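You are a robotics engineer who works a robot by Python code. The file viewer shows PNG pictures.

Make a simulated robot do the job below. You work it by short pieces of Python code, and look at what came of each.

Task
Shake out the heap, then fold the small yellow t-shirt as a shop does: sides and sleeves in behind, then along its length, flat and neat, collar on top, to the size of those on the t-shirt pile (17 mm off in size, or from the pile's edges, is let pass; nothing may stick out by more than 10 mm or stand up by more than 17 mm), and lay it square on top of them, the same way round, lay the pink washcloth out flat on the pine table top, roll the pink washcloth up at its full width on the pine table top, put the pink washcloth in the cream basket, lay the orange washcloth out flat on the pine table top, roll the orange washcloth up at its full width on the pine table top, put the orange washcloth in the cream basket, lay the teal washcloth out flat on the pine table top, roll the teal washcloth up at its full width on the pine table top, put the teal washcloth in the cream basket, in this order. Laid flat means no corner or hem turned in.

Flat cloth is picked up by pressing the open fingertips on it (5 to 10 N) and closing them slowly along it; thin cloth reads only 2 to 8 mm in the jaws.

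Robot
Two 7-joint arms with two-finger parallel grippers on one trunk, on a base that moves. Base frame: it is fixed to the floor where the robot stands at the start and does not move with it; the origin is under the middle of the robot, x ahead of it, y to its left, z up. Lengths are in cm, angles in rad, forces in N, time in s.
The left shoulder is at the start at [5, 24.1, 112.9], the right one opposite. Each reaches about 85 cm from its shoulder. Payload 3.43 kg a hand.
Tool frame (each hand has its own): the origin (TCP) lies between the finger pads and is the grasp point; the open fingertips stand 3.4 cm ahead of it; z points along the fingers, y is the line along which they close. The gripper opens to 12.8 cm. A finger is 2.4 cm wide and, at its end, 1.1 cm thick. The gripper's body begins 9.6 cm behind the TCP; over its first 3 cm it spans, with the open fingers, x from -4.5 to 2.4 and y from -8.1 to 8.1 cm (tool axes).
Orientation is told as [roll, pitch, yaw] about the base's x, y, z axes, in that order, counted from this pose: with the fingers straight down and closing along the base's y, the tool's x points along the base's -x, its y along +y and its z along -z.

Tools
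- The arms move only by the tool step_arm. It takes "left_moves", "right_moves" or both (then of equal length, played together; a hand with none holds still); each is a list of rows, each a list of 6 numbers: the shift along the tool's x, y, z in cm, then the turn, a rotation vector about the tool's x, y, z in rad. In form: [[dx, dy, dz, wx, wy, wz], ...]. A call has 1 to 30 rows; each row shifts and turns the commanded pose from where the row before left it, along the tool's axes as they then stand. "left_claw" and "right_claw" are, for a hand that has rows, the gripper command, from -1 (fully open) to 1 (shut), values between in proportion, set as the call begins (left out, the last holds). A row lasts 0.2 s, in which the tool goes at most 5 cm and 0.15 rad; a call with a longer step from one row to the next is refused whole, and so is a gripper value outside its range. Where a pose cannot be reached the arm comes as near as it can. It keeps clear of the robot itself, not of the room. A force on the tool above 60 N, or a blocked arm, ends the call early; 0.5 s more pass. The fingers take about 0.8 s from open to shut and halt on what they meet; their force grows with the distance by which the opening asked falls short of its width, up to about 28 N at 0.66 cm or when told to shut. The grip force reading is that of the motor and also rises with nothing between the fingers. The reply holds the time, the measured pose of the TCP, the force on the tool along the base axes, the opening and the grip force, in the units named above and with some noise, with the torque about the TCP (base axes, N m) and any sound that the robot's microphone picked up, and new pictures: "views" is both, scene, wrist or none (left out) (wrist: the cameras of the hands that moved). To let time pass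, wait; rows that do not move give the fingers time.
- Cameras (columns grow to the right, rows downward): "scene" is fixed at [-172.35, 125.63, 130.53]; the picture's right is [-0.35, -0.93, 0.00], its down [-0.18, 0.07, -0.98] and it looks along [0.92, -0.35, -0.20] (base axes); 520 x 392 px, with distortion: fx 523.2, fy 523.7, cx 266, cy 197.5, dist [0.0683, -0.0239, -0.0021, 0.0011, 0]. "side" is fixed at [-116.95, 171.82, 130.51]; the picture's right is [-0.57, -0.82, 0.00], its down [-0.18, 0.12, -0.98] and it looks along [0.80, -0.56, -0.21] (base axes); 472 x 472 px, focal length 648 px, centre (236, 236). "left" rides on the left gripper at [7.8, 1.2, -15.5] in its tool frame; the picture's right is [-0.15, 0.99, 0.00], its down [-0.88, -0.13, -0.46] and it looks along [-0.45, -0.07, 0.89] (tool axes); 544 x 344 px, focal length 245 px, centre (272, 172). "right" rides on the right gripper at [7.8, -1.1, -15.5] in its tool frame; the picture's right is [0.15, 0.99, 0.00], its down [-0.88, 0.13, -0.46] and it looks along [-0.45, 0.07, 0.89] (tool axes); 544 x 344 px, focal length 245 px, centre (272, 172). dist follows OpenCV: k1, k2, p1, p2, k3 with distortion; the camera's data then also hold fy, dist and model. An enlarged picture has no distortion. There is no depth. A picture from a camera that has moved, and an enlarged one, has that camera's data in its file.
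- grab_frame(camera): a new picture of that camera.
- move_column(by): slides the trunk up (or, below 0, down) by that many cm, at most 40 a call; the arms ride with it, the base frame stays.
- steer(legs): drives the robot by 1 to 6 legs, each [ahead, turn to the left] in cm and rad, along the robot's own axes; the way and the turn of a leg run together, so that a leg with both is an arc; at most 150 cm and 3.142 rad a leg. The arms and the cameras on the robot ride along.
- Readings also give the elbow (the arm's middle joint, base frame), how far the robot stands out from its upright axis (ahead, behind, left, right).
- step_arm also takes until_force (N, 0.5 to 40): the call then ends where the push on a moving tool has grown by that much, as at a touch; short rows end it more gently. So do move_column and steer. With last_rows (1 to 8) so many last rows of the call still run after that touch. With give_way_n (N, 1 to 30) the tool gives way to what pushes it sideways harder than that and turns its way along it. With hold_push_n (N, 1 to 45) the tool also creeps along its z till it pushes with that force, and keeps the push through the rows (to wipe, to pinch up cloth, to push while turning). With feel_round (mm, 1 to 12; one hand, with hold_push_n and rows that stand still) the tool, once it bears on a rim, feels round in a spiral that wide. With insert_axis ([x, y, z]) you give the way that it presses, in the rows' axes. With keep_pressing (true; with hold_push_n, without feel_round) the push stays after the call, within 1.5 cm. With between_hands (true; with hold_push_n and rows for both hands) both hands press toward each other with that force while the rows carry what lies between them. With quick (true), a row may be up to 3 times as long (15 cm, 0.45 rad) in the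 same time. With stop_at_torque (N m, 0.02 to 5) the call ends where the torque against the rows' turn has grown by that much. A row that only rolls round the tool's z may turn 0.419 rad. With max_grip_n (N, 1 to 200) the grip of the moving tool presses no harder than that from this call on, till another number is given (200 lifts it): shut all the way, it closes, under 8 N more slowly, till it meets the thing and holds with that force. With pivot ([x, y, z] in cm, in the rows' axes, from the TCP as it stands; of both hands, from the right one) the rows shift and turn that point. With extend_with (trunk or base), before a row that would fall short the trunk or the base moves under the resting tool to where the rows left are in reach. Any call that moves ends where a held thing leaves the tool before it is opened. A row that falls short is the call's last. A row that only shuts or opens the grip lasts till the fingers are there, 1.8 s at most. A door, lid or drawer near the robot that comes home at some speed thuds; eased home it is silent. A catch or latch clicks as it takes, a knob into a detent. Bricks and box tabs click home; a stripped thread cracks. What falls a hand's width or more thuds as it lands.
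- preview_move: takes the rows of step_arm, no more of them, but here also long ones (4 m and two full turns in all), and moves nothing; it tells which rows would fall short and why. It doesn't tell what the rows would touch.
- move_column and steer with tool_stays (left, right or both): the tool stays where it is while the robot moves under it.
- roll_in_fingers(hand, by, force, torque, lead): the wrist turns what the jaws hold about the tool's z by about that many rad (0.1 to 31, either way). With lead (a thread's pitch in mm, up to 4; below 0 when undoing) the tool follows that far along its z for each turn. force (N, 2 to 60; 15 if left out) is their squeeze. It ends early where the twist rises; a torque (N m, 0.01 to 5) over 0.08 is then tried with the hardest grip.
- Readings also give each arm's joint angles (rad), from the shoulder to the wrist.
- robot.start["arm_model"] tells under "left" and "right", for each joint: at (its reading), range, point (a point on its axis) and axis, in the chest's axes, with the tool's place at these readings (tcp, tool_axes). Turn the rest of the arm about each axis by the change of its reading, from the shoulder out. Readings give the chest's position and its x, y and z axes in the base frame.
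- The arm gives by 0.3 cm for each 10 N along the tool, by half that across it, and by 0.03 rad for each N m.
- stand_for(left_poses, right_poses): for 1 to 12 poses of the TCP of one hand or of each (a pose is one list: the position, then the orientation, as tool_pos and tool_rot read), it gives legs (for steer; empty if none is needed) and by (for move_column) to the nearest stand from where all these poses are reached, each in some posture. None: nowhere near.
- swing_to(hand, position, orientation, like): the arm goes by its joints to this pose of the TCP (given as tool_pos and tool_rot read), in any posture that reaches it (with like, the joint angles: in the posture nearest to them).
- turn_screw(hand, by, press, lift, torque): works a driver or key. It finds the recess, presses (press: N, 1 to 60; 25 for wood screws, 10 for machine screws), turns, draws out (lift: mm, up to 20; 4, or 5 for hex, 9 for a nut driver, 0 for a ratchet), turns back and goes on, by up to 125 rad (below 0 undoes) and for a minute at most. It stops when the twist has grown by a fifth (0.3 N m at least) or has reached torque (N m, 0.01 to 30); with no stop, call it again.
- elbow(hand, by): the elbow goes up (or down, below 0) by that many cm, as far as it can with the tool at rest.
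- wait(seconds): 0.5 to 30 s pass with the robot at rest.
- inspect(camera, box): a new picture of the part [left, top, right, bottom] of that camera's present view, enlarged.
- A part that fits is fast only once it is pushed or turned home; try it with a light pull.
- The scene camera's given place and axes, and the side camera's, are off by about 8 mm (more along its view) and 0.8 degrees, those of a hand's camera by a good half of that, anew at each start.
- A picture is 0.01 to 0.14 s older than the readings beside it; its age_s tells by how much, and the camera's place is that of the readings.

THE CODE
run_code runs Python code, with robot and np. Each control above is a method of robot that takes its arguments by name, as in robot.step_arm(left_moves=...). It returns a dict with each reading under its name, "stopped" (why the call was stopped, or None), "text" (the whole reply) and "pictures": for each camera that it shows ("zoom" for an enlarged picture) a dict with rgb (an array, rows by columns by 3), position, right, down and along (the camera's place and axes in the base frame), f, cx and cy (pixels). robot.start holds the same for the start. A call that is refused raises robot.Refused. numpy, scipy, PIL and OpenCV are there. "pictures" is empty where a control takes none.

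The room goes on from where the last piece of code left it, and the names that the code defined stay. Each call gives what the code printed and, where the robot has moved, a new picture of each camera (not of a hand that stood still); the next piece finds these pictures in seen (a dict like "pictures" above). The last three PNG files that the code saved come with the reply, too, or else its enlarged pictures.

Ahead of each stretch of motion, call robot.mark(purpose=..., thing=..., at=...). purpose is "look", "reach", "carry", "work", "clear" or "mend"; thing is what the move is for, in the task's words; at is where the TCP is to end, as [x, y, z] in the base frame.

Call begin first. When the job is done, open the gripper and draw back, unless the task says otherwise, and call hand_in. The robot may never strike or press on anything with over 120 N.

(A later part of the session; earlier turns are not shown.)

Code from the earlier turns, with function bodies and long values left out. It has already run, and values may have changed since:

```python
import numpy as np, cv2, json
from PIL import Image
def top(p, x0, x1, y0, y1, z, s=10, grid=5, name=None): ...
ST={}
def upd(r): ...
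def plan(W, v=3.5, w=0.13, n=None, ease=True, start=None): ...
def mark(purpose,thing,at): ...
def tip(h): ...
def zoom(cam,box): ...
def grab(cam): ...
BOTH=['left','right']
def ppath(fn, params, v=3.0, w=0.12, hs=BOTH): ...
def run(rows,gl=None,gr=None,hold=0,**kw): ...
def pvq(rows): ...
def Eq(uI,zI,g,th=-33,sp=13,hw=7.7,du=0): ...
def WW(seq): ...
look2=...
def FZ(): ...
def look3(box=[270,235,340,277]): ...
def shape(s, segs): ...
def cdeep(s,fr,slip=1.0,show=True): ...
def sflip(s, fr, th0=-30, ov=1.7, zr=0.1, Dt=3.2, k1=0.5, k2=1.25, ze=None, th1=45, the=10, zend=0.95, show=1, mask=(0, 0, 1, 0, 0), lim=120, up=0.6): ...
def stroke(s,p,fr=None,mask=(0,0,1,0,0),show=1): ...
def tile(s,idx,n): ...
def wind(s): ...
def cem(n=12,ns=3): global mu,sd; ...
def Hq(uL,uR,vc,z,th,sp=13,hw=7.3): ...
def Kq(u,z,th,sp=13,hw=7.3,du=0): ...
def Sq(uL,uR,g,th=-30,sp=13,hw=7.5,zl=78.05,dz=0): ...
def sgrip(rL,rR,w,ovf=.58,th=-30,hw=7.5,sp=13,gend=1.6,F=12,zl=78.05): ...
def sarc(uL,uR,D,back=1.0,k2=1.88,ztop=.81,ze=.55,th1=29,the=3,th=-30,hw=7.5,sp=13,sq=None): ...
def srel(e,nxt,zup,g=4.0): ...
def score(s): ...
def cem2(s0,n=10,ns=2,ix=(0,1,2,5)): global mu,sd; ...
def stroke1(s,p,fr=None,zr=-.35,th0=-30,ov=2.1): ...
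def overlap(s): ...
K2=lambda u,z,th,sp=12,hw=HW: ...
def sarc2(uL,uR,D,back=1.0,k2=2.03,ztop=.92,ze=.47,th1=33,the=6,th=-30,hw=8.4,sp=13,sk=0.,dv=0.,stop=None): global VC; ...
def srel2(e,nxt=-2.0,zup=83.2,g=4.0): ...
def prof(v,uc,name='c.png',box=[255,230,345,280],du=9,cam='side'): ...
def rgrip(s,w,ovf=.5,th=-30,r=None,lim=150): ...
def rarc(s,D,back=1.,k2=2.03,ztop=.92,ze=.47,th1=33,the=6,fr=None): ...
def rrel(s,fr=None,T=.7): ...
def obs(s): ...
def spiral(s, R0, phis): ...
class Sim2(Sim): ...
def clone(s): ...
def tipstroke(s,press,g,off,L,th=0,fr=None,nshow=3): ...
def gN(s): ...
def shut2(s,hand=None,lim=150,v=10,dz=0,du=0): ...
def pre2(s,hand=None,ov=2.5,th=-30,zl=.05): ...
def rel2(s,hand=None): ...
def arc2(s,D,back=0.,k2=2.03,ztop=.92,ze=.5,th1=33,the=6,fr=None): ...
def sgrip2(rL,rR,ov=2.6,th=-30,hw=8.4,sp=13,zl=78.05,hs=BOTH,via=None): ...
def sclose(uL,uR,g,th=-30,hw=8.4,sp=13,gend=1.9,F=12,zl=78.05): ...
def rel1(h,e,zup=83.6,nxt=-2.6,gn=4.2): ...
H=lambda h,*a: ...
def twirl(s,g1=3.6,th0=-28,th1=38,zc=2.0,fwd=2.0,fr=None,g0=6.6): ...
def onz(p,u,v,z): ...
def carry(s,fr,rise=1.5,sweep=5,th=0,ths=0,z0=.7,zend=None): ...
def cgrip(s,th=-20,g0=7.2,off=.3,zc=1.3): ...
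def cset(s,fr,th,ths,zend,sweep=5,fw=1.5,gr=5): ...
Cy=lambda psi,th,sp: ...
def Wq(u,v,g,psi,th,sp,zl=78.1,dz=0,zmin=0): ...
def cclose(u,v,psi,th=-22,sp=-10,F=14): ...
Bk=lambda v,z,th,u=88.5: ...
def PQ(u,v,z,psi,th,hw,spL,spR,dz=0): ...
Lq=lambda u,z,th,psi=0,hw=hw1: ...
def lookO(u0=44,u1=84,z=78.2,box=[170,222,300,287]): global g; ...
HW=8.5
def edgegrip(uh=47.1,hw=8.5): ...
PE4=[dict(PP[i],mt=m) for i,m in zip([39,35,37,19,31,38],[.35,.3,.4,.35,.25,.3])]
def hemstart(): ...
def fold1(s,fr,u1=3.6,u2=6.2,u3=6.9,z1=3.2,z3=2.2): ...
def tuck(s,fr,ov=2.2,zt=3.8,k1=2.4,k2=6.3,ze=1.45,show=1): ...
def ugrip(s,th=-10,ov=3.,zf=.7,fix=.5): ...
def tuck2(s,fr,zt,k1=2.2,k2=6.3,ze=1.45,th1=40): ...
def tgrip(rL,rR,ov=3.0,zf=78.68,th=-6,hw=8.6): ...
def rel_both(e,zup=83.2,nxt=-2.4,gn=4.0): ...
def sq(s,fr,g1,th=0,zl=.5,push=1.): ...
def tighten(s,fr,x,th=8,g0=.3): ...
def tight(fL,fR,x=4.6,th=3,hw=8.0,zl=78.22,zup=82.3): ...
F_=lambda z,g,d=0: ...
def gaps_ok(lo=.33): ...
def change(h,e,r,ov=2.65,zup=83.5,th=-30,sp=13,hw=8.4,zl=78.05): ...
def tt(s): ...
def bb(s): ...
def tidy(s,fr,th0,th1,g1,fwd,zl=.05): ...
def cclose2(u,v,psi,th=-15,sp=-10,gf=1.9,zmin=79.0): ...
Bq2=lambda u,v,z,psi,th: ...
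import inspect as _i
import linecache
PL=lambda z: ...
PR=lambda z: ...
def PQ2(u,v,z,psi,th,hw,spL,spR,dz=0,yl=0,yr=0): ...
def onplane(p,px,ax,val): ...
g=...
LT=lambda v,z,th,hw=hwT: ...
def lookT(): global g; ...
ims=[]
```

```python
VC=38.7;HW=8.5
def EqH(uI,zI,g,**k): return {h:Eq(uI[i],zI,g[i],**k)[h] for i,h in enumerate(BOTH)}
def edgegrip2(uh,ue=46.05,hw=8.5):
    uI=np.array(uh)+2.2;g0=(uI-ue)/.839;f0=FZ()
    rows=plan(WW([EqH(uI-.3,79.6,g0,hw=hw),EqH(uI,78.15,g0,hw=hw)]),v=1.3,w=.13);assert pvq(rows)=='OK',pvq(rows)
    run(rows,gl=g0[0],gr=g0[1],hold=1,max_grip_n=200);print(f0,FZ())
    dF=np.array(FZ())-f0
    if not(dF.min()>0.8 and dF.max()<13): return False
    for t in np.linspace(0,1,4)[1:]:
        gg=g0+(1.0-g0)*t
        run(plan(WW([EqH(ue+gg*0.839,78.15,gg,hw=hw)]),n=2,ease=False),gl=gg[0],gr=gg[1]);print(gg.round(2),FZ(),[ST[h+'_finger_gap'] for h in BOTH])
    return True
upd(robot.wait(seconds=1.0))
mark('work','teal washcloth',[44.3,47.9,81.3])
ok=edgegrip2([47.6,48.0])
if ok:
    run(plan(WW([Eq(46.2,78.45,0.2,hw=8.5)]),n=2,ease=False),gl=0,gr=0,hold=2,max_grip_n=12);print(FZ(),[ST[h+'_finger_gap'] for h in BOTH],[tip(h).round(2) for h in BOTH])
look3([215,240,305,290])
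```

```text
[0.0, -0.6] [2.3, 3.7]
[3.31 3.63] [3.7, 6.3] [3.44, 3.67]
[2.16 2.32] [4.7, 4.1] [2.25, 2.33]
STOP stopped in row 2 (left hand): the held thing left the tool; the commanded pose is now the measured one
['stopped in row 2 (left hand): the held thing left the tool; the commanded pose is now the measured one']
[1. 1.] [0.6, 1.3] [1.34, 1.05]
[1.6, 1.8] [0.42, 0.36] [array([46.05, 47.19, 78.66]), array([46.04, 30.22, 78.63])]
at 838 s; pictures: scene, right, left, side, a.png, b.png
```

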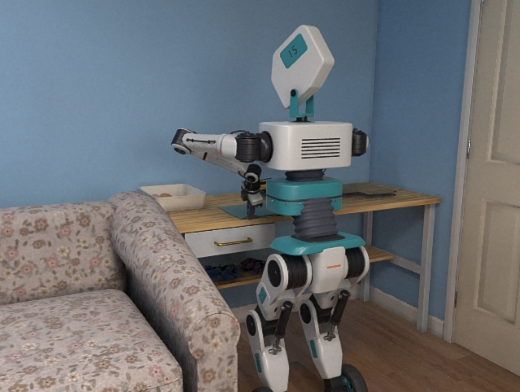

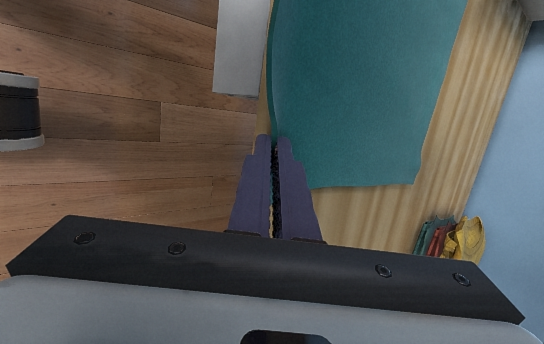

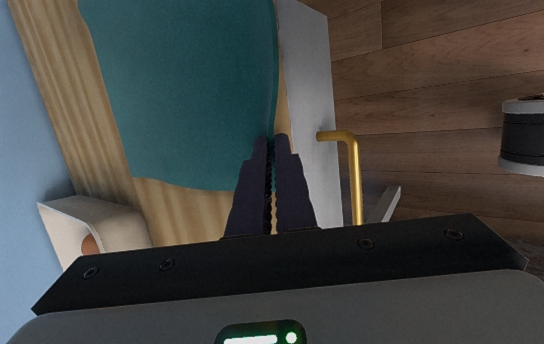

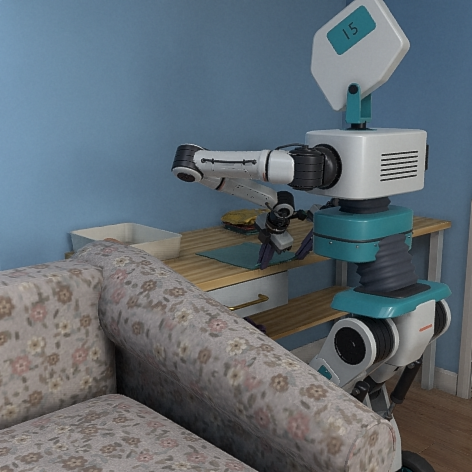

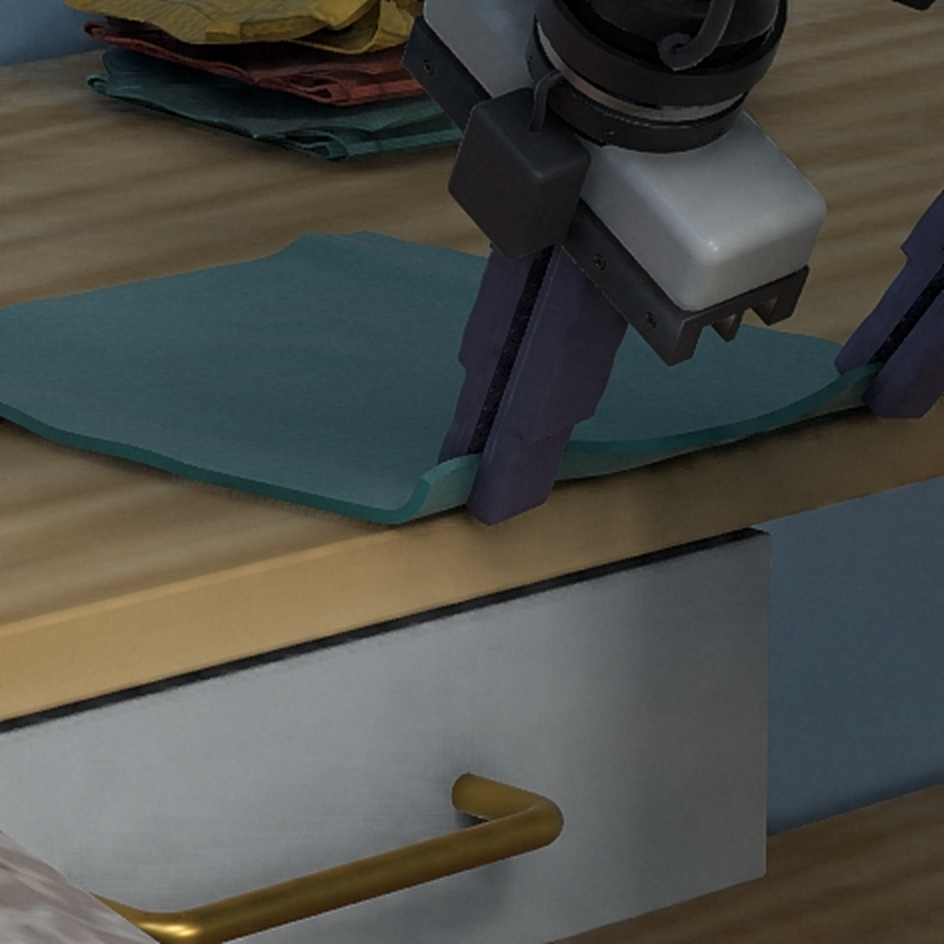

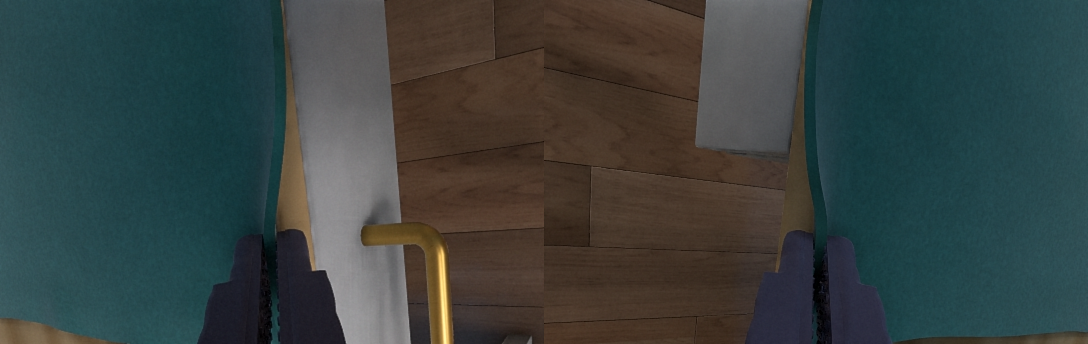

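```python
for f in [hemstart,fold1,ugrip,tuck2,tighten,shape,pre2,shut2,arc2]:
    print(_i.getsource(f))
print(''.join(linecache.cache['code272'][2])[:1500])
g={h:grab(h) for h in BOTH};ims=[]
for h in BOTH:
    top(g[h],42,82,VC-17,VC+17,78.2,s=16,grid=2,name='b.png');ims.append(np.array(Image.open('b.png')))
Image.fromarray(np.clip(np.hstack(ims)*1.3,0,255).astype(np.uint8)).save('b.png')
```

```text
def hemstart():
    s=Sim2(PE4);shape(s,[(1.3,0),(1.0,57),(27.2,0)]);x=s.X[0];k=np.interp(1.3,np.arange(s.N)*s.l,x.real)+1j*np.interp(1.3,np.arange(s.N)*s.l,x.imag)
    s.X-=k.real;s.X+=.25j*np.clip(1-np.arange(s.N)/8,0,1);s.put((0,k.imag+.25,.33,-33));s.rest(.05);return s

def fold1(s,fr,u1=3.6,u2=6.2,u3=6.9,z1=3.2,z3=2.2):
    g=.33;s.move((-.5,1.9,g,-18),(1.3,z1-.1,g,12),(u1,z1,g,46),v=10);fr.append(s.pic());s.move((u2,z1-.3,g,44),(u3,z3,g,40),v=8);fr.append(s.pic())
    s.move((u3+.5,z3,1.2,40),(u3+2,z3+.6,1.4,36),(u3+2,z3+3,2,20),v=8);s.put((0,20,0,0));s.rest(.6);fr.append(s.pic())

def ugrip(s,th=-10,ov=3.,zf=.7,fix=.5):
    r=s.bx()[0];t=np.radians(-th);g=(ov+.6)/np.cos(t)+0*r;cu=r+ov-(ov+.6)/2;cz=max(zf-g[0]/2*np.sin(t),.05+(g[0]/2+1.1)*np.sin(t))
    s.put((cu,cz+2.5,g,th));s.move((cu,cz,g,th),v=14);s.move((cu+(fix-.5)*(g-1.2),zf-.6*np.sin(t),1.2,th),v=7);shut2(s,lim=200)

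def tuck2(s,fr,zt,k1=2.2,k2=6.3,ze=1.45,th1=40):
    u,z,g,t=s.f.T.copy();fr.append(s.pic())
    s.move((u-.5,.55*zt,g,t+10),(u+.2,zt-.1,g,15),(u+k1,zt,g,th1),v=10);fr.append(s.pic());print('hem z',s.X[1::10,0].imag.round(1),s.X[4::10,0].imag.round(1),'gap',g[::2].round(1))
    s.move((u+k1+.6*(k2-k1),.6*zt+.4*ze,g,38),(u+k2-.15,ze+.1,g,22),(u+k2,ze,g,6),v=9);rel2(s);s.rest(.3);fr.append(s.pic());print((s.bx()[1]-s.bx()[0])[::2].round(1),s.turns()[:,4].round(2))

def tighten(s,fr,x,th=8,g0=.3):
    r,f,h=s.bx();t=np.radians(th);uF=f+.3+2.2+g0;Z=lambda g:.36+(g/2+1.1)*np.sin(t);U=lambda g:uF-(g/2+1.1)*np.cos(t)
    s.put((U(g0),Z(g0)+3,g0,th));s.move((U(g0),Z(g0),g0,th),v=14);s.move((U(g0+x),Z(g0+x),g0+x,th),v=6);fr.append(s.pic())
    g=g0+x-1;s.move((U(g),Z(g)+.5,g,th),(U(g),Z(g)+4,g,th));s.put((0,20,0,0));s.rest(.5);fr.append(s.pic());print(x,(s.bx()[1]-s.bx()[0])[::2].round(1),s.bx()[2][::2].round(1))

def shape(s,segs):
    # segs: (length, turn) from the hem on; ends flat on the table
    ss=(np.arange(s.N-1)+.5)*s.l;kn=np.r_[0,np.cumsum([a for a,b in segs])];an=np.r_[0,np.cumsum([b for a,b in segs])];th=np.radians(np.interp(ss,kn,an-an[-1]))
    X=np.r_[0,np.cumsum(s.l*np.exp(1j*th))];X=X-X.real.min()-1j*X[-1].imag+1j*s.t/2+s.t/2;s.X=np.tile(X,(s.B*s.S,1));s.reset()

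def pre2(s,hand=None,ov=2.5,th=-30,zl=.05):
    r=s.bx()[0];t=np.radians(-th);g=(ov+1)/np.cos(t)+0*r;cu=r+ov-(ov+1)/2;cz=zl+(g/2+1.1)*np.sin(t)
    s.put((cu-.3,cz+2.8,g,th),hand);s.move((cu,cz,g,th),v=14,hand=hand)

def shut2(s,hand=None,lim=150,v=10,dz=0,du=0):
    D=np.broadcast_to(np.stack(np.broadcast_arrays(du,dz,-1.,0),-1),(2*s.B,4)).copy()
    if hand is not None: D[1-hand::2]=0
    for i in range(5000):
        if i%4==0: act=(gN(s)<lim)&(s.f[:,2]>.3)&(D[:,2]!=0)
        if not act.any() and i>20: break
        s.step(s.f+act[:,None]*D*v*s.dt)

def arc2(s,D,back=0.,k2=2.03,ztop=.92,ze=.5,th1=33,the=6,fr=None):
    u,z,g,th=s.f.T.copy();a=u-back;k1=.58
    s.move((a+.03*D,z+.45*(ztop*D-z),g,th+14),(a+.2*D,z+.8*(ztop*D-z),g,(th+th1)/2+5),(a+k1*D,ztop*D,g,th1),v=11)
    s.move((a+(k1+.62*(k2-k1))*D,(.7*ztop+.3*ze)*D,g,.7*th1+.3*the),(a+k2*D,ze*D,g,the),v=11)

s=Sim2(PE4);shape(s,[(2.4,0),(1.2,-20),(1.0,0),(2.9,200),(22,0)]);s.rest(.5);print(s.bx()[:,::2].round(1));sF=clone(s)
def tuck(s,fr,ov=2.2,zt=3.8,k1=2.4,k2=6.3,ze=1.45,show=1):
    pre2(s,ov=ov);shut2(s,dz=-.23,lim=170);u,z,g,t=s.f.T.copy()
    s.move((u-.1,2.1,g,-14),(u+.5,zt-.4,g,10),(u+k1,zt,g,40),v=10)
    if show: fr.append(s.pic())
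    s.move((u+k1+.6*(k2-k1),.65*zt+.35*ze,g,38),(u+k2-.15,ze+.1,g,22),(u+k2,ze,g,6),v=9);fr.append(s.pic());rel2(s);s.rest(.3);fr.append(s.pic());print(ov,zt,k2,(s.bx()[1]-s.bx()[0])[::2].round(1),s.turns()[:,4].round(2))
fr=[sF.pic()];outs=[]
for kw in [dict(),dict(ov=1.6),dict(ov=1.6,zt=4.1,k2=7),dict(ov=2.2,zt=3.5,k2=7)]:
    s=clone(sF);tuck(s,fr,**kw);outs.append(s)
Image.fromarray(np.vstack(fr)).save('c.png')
at 838 s; pictures: b.png
```

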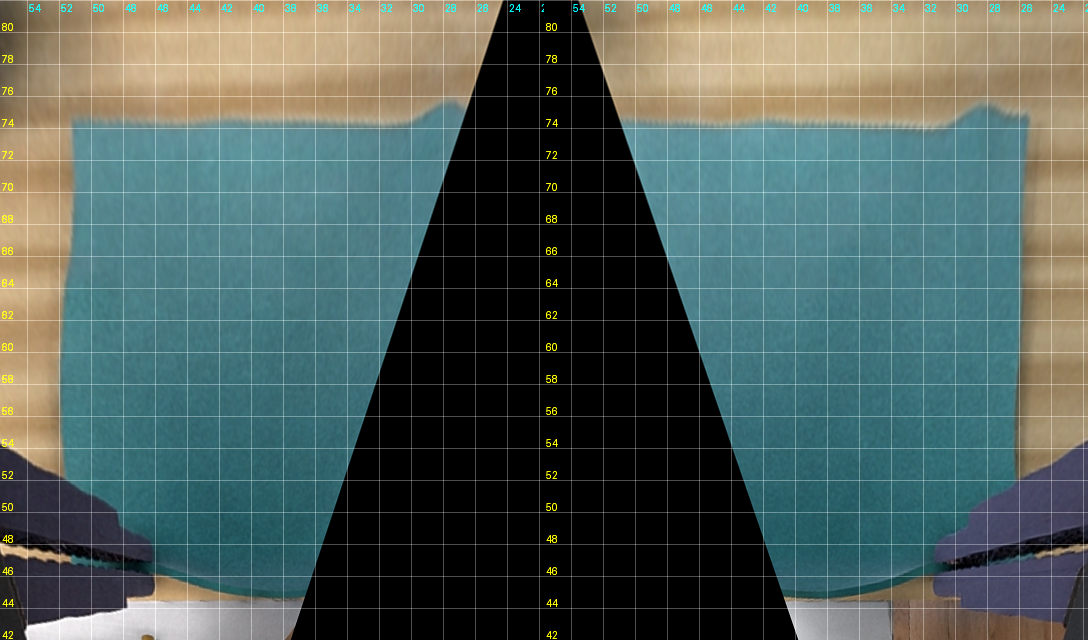

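```python
mark('work','teal washcloth',[53.5,48.2,82.6])
c=(tip('left')+tip('right'))/2;U0=46.2
rows=ppath(K2,[[c[0],c[2],-33,13,8.5],[U0-.4,79.9,-18,14,8.55],[U0+1.1,81.0,12,17,8.6],[U0+3.0,81.1,44,20,8.65],[U0+4.8,80.8,43,20,8.65],[U0+5.4,80.2,40,20,8.65]],v=1.2,w=0.14);print(len(rows['left']),pvq(rows))
run(rows,max_grip_n=25);print(FZ(),[ST[h+'_finger_gap'] for h in BOTH])
look3([200,232,300,290])
```

```text
14 OK
[3.8, 1.7] [0.29, 0.27]
at 842 s; pictures: scene, right, left, side, a.png, b.png
```

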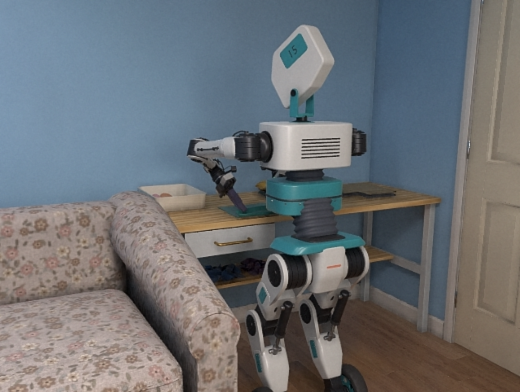

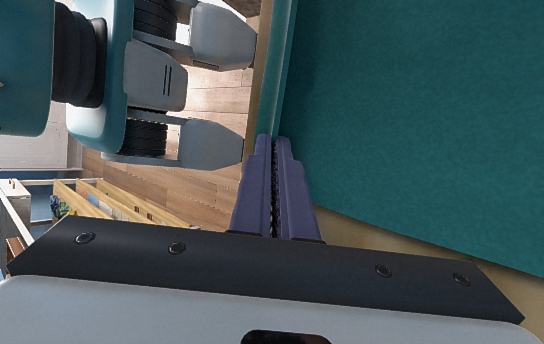

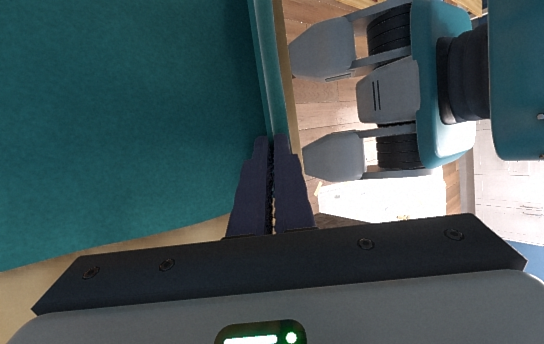

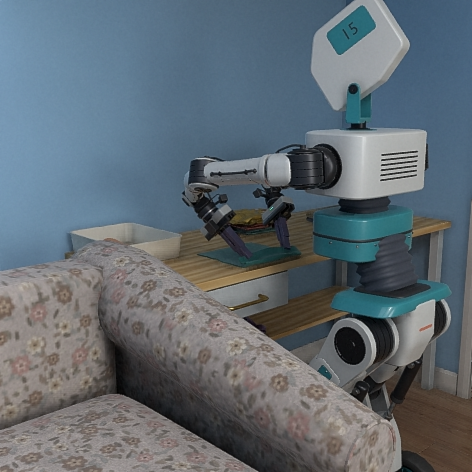

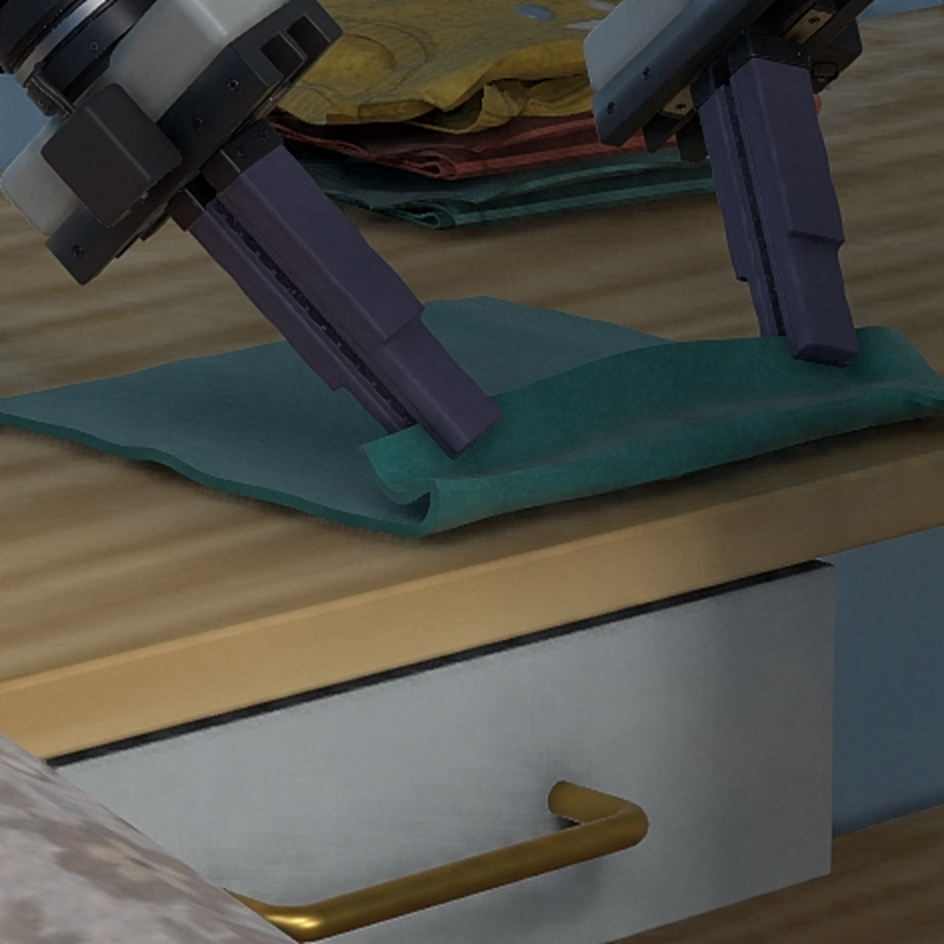

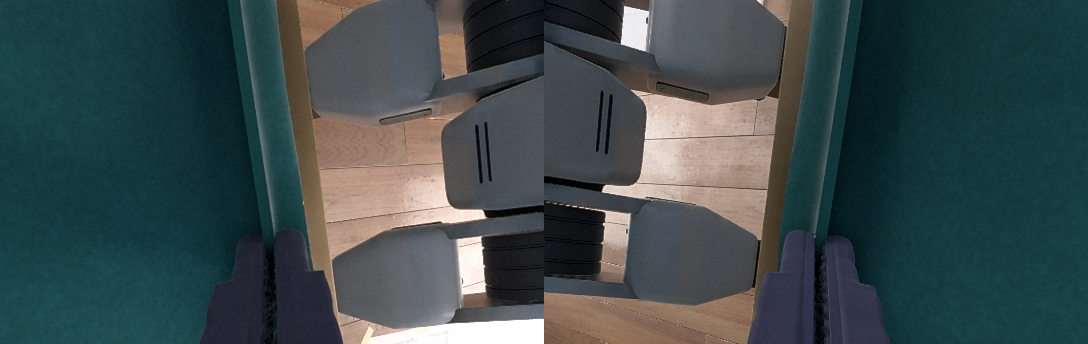

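```python
mark('work','teal washcloth',[48,47.9,85.5])
run(plan(WW([K2(U0+5.9,80.15,39,20,8.65)]),n=2,ease=False),gl=1.25,gr=1.25,max_grip_n=200)
run(plan(WW([K2(U0+7.6,80.55,35,20,8.65)]),n=2,ease=False))
rows=plan(WW([K2(U0+6.9,82.7,20,17,8.6),K2(U0+3.6,82.4,-14,12,8.6)]),v=1.8,w=.145);print(pvq(rows));run(rows,gl=3.3,gr=3.3)
look2(42,62,78.8,[200,232,300,290])
```

```text
OK
at 846 s; pictures: scene, right, left, side, a.png, b.png
```

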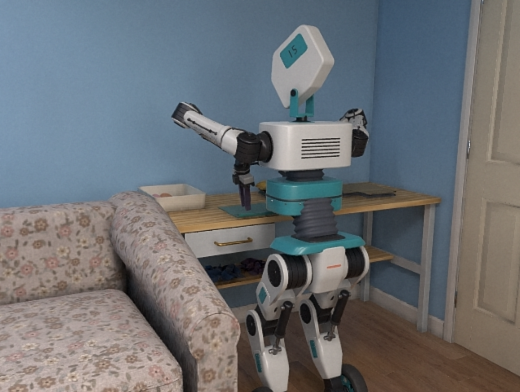

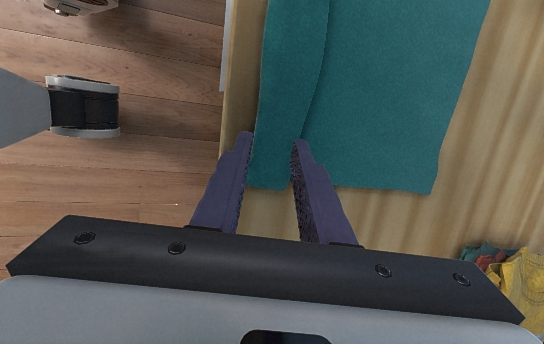

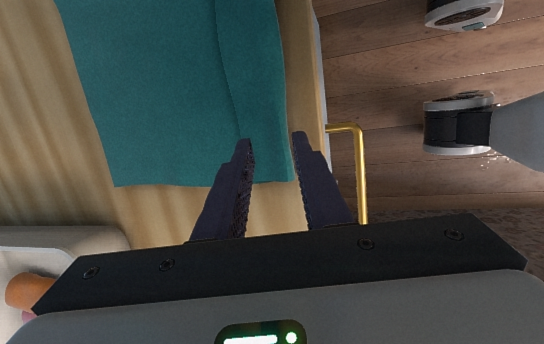

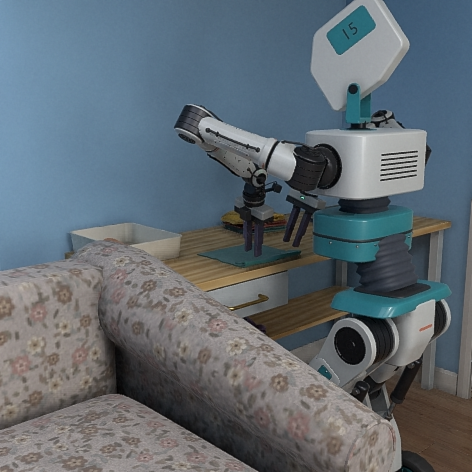

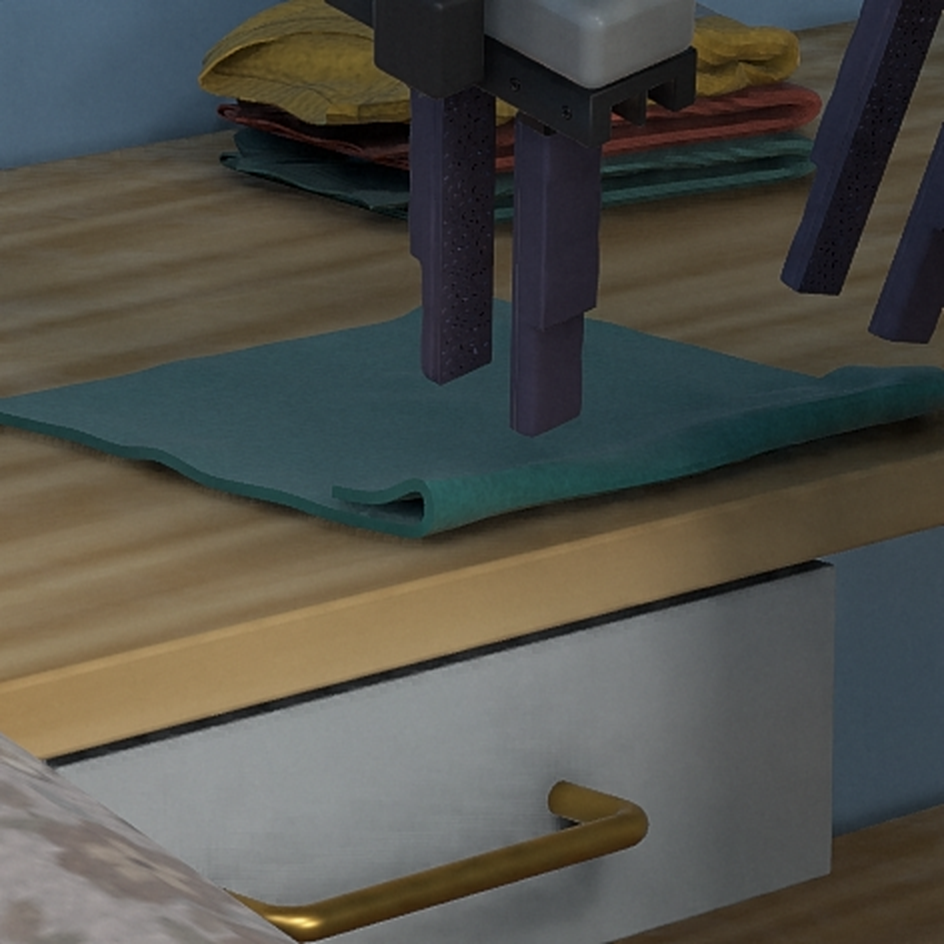

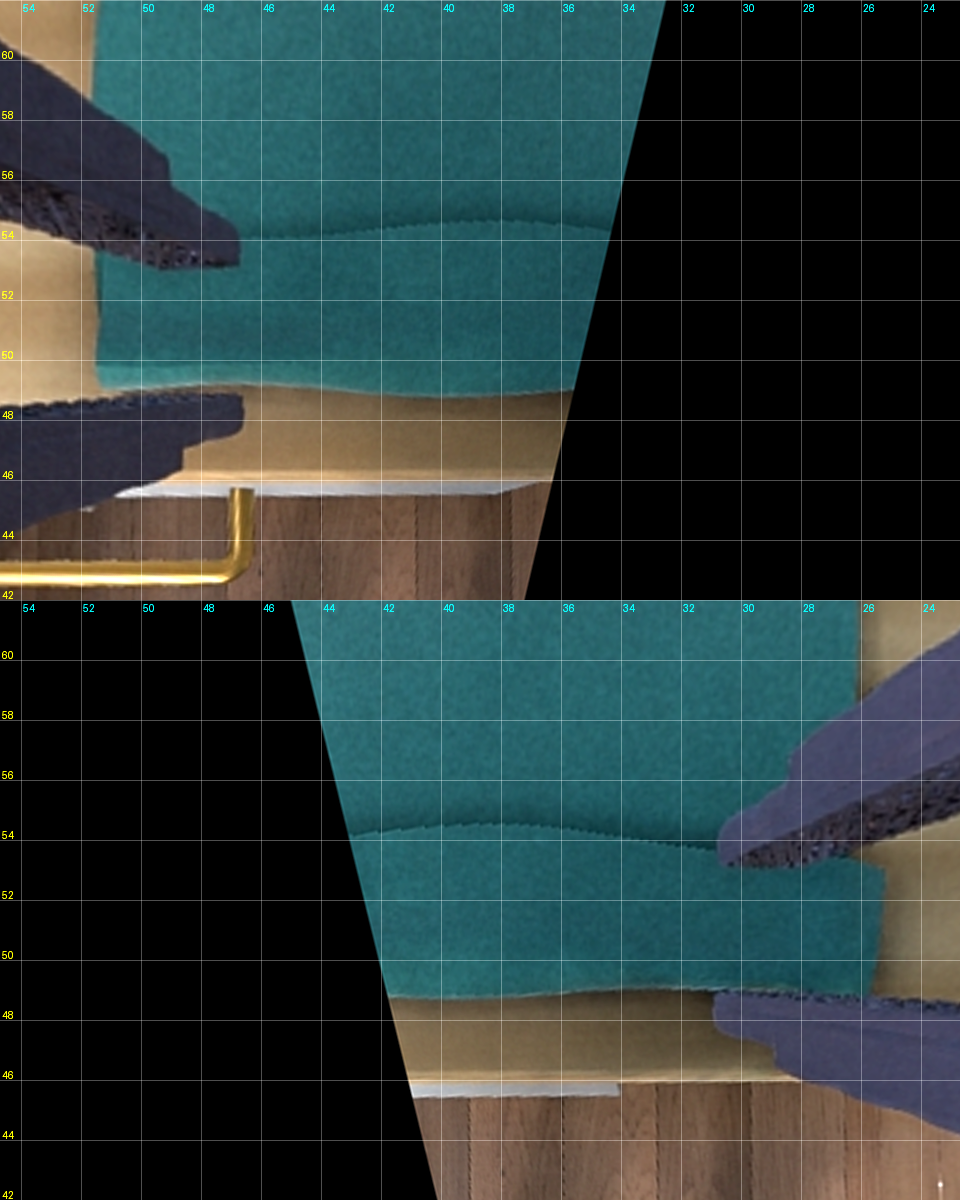

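```python
import time
t0=time.time()
s=Sim2(PE4);shape(s,[(2.1,0),(1.2,-20),(1.0,0),(2.7,200),(22.5,0)]);s.rest(.4);print(s.bx()[:,::2].round(1));sF=clone(s)
ugrip(sF,th=-6,ov=3.,zf=.7,fix=.2)
def tuck3(s,fr,zt,k1,k2,back,ze=1.6,zb=1.5,tb=0):
    u,z,g,t=s.f.T.copy()
    s.move((u-.6,.52*zt,g,3),(u,zt-.7,g,16),(u+1.7,zt-.2,g,38),(u+k1,zt,g,42),v=10);fr.append(s.pic());print('hem z',s.X[1::10,0].imag.round(1),s.X[4::10,0].imag.round(1))
    s.move((u+k1+.55*(k2-k1),.65*zt+.35*ze,g,37),(u+k2-.1,ze+.25,g,22),(u+k2,ze,g,12),v=9);fr.append(s.pic())
    if back: s.move((u+k2-back,zb,g,tb),v=8)
    fr.append(s.pic())
    rel2(s);s.rest(.3);fr.append(s.pic());print((zt,k1,k2,back),(s.bx()[1]-s.bx()[0])[::2].round(1),s.bx()[2][::2].round(1),s.turns()[:,4].round(2))
rowsI=[]
for a in [(4.4,3.1,7.0,0),(4.4,3.1,7.0,2.0),(4.4,3.1,6.2,1.5)]:
    fr=[];s=clone(sF);tuck3(s,fr,*a);rowsI.append(np.vstack(fr))
Image.fromarray(np.vstack(rowsI)).save('c.png');print(time.time()-t0,rowsI[0].shape)
```

```text
[[-0.1 -0.  -0.  -0.  -0.  -0. ]
 [ 5.5  5.5  5.5  5.5  5.5  5.5]
 [ 1.7  1.9  1.9  1.8  1.9  1.9]]
hem z [1.6 1.8 1.8 1.7 1.8 1.7] [1.1 1.1 1.3 1.5 1.2 1.3]
(4.4, 3.1, 7.0, 0) [5.9 6.  5.8 6.1 6.  5.9] [2.4 2.6 2.7 2.6 2.7 2.7] [1.   1.01 1.01 1.01 1.01 1.01]
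hem z [1.6 1.8 1.8 1.7 1.8 1.7] [1.1 1.1 1.3 1.5 1.2 1.3]
(4.4, 3.1, 7.0, 2.0) [5.8 5.7 5.5 5.9 5.  5.6] [2.5 2.8 2.  2.7 3.5 2.9] [1.   1.   0.54 1.   1.   1.  ]
hem z [1.6 1.8 1.8 1.7 1.8 1.7] [1.1 1.1 1.3 1.5 1.2 1.3]
(4.4, 3.1, 6.2, 1.5) [5.  5.  5.4 5.9 4.8 4.8] [2.7 2.9 1.9 2.7 3.4 3.4] [1.   1.01 0.52 1.   1.   1.  ]
20.012996912002563 (312, 1092, 3)
at 846 s; pictures: c.png
```

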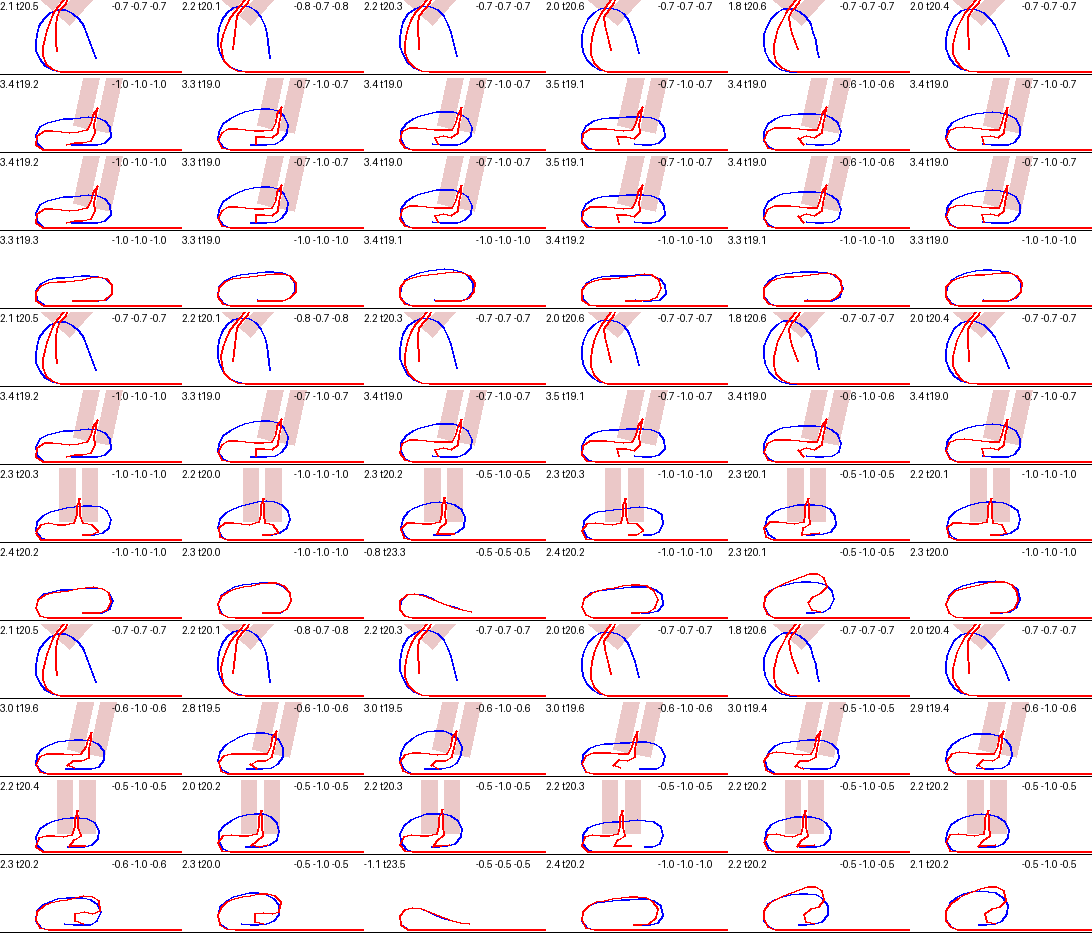

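```python
mark('work','teal washcloth',[55.4,48.7,84.6])
tgrip(49.2,49.0)
if min(ST[h+'_finger_gap'] for h in BOTH)>0.3:
    c=(tip('left')+tip('right'))/2;U0=c[0];print(c)
    rows=ppath(K2,[[U0,c[2],-6,12,8.6],[U0-.6,80.2,3,13,8.65],[U0,81.6,16,15,8.75],[U0+1.7,82.1,38,19,8.85],[U0+3.1,82.35,42,19,8.85]],v=1.2,w=0.14);print(pvq(rows));run(rows,hold=1);print(FZ(),[ST[h+'_finger_gap'] for h in BOTH])
look3([205,232,305,290])
```

```text
[[3.4, 1.7], [3.6, 1.5], [1.8, 2.5], [3.4, 4.3]] [0.57, 0.71]
[49.44 38.71 79.04]
OK
[2.3, 2.0] [0.5, 0.5]
at 852 s; pictures: scene, right, left, side, a.png, b.png
```

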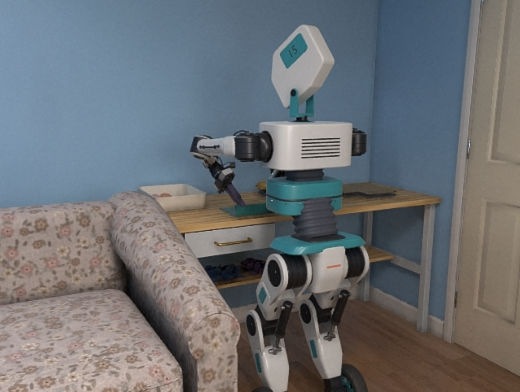

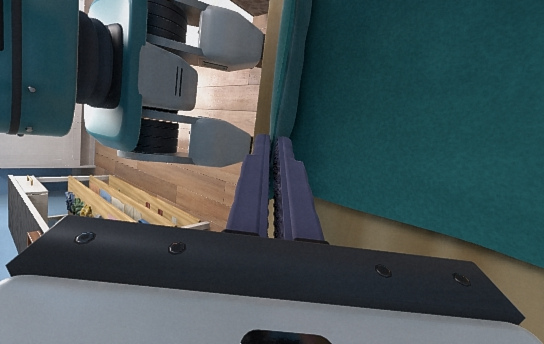

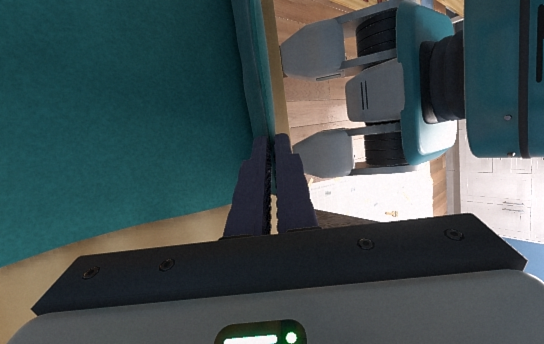

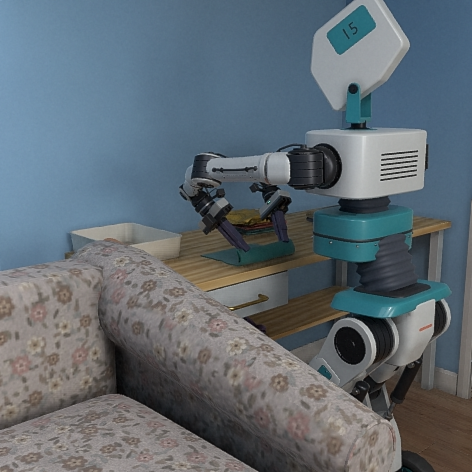

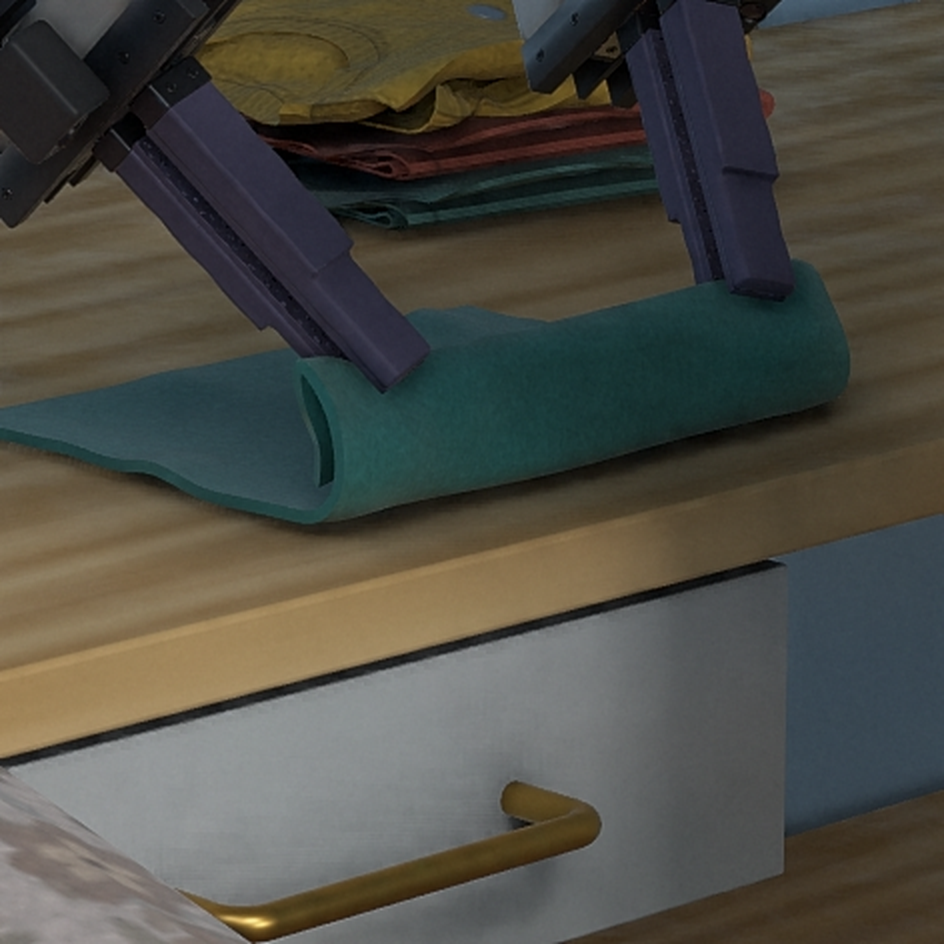

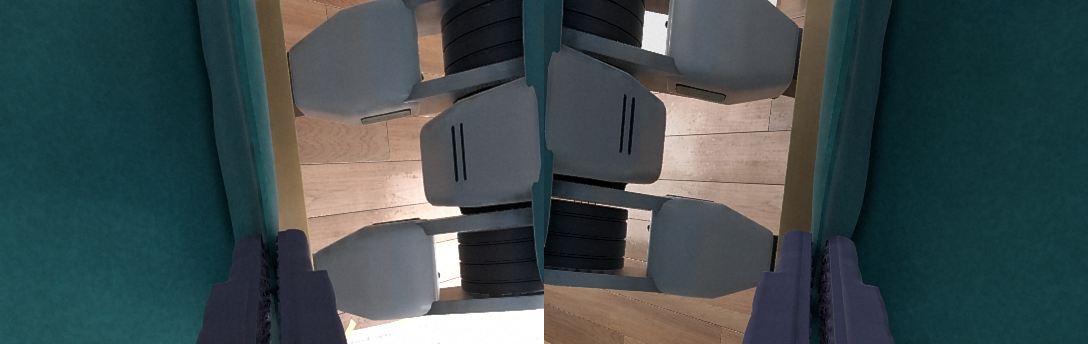

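```python
mark('work','teal washcloth',[56.8,48.1,82.9])
rows=ppath(K2,[(U0+3.1,82.35,42,19,8.85),(U0+5.2,81.5,37,17,8.8),(U0+6.75,79.85,22,14,8.7),(U0+6.9,79.6,6,13,8.65)],v=1.2,w=0.14);print(pvq(rows))
run(rows);print(FZ(),[ST[h+'_finger_gap'] for h in BOTH])
look3([200,228,300,286])
```

```text
OK
[1.7, 2.8] [0.46, 0.5]
at 854 s; pictures: scene, right, left, side, a.png, b.png
```

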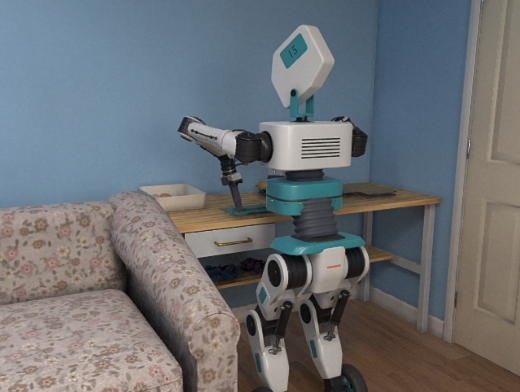

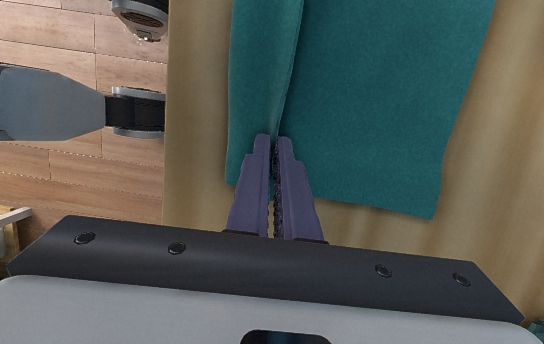

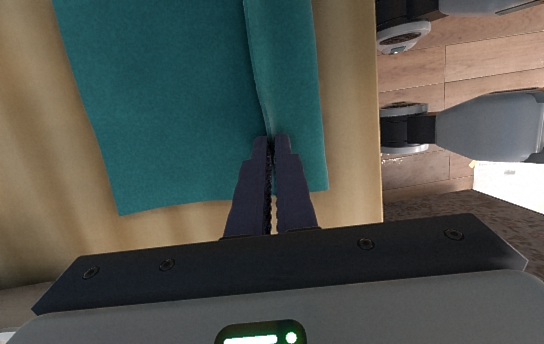

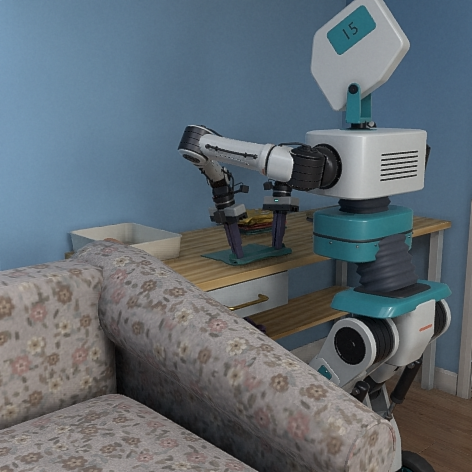

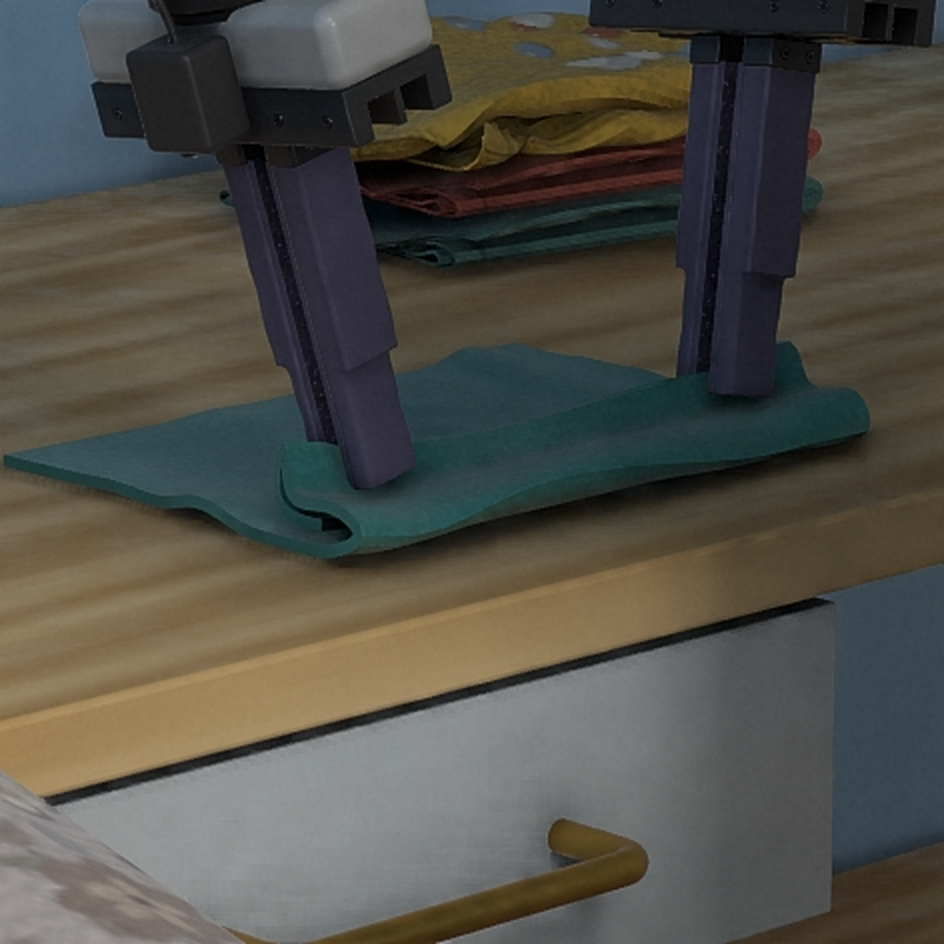

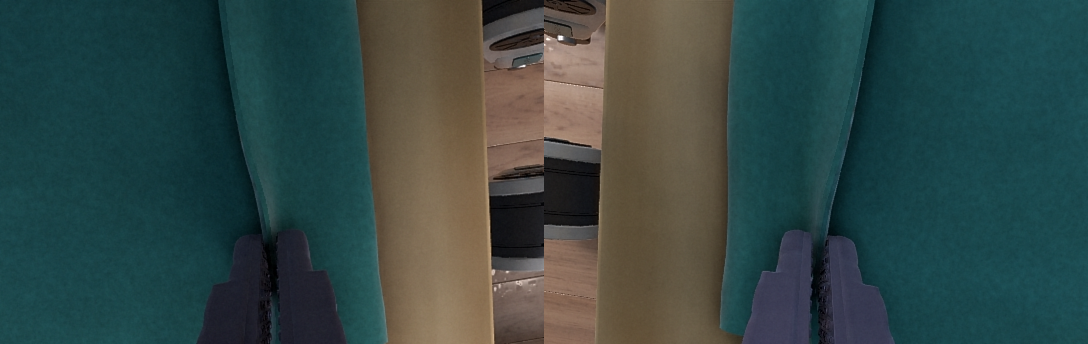

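```python
mark('work','teal washcloth',[52.5,47.8,86])
e=[U0+6.9,U0+6.9,VC,79.6,6,13,8.65]
uL,uR,_,z,the,sp,hw=e
run(plan(WW([Hq(uL+.9,uR+.9,VC,z+.2,the/2,sp,hw)]),n=2,ease=False),max_grip_n=200,gl=ST['left_finger_gap']+1.6,gr=ST['right_finger_gap']+1.7)
run(plan(WW([Hq(uL+1.0,uR+1.0,VC,82.4,-3,sp,hw)]),n=2,ease=False))
look2(48,76,79.0,[195,228,295,286])
```

```text
at 856 s; pictures: scene, right, left, side, a.png, b.png
```

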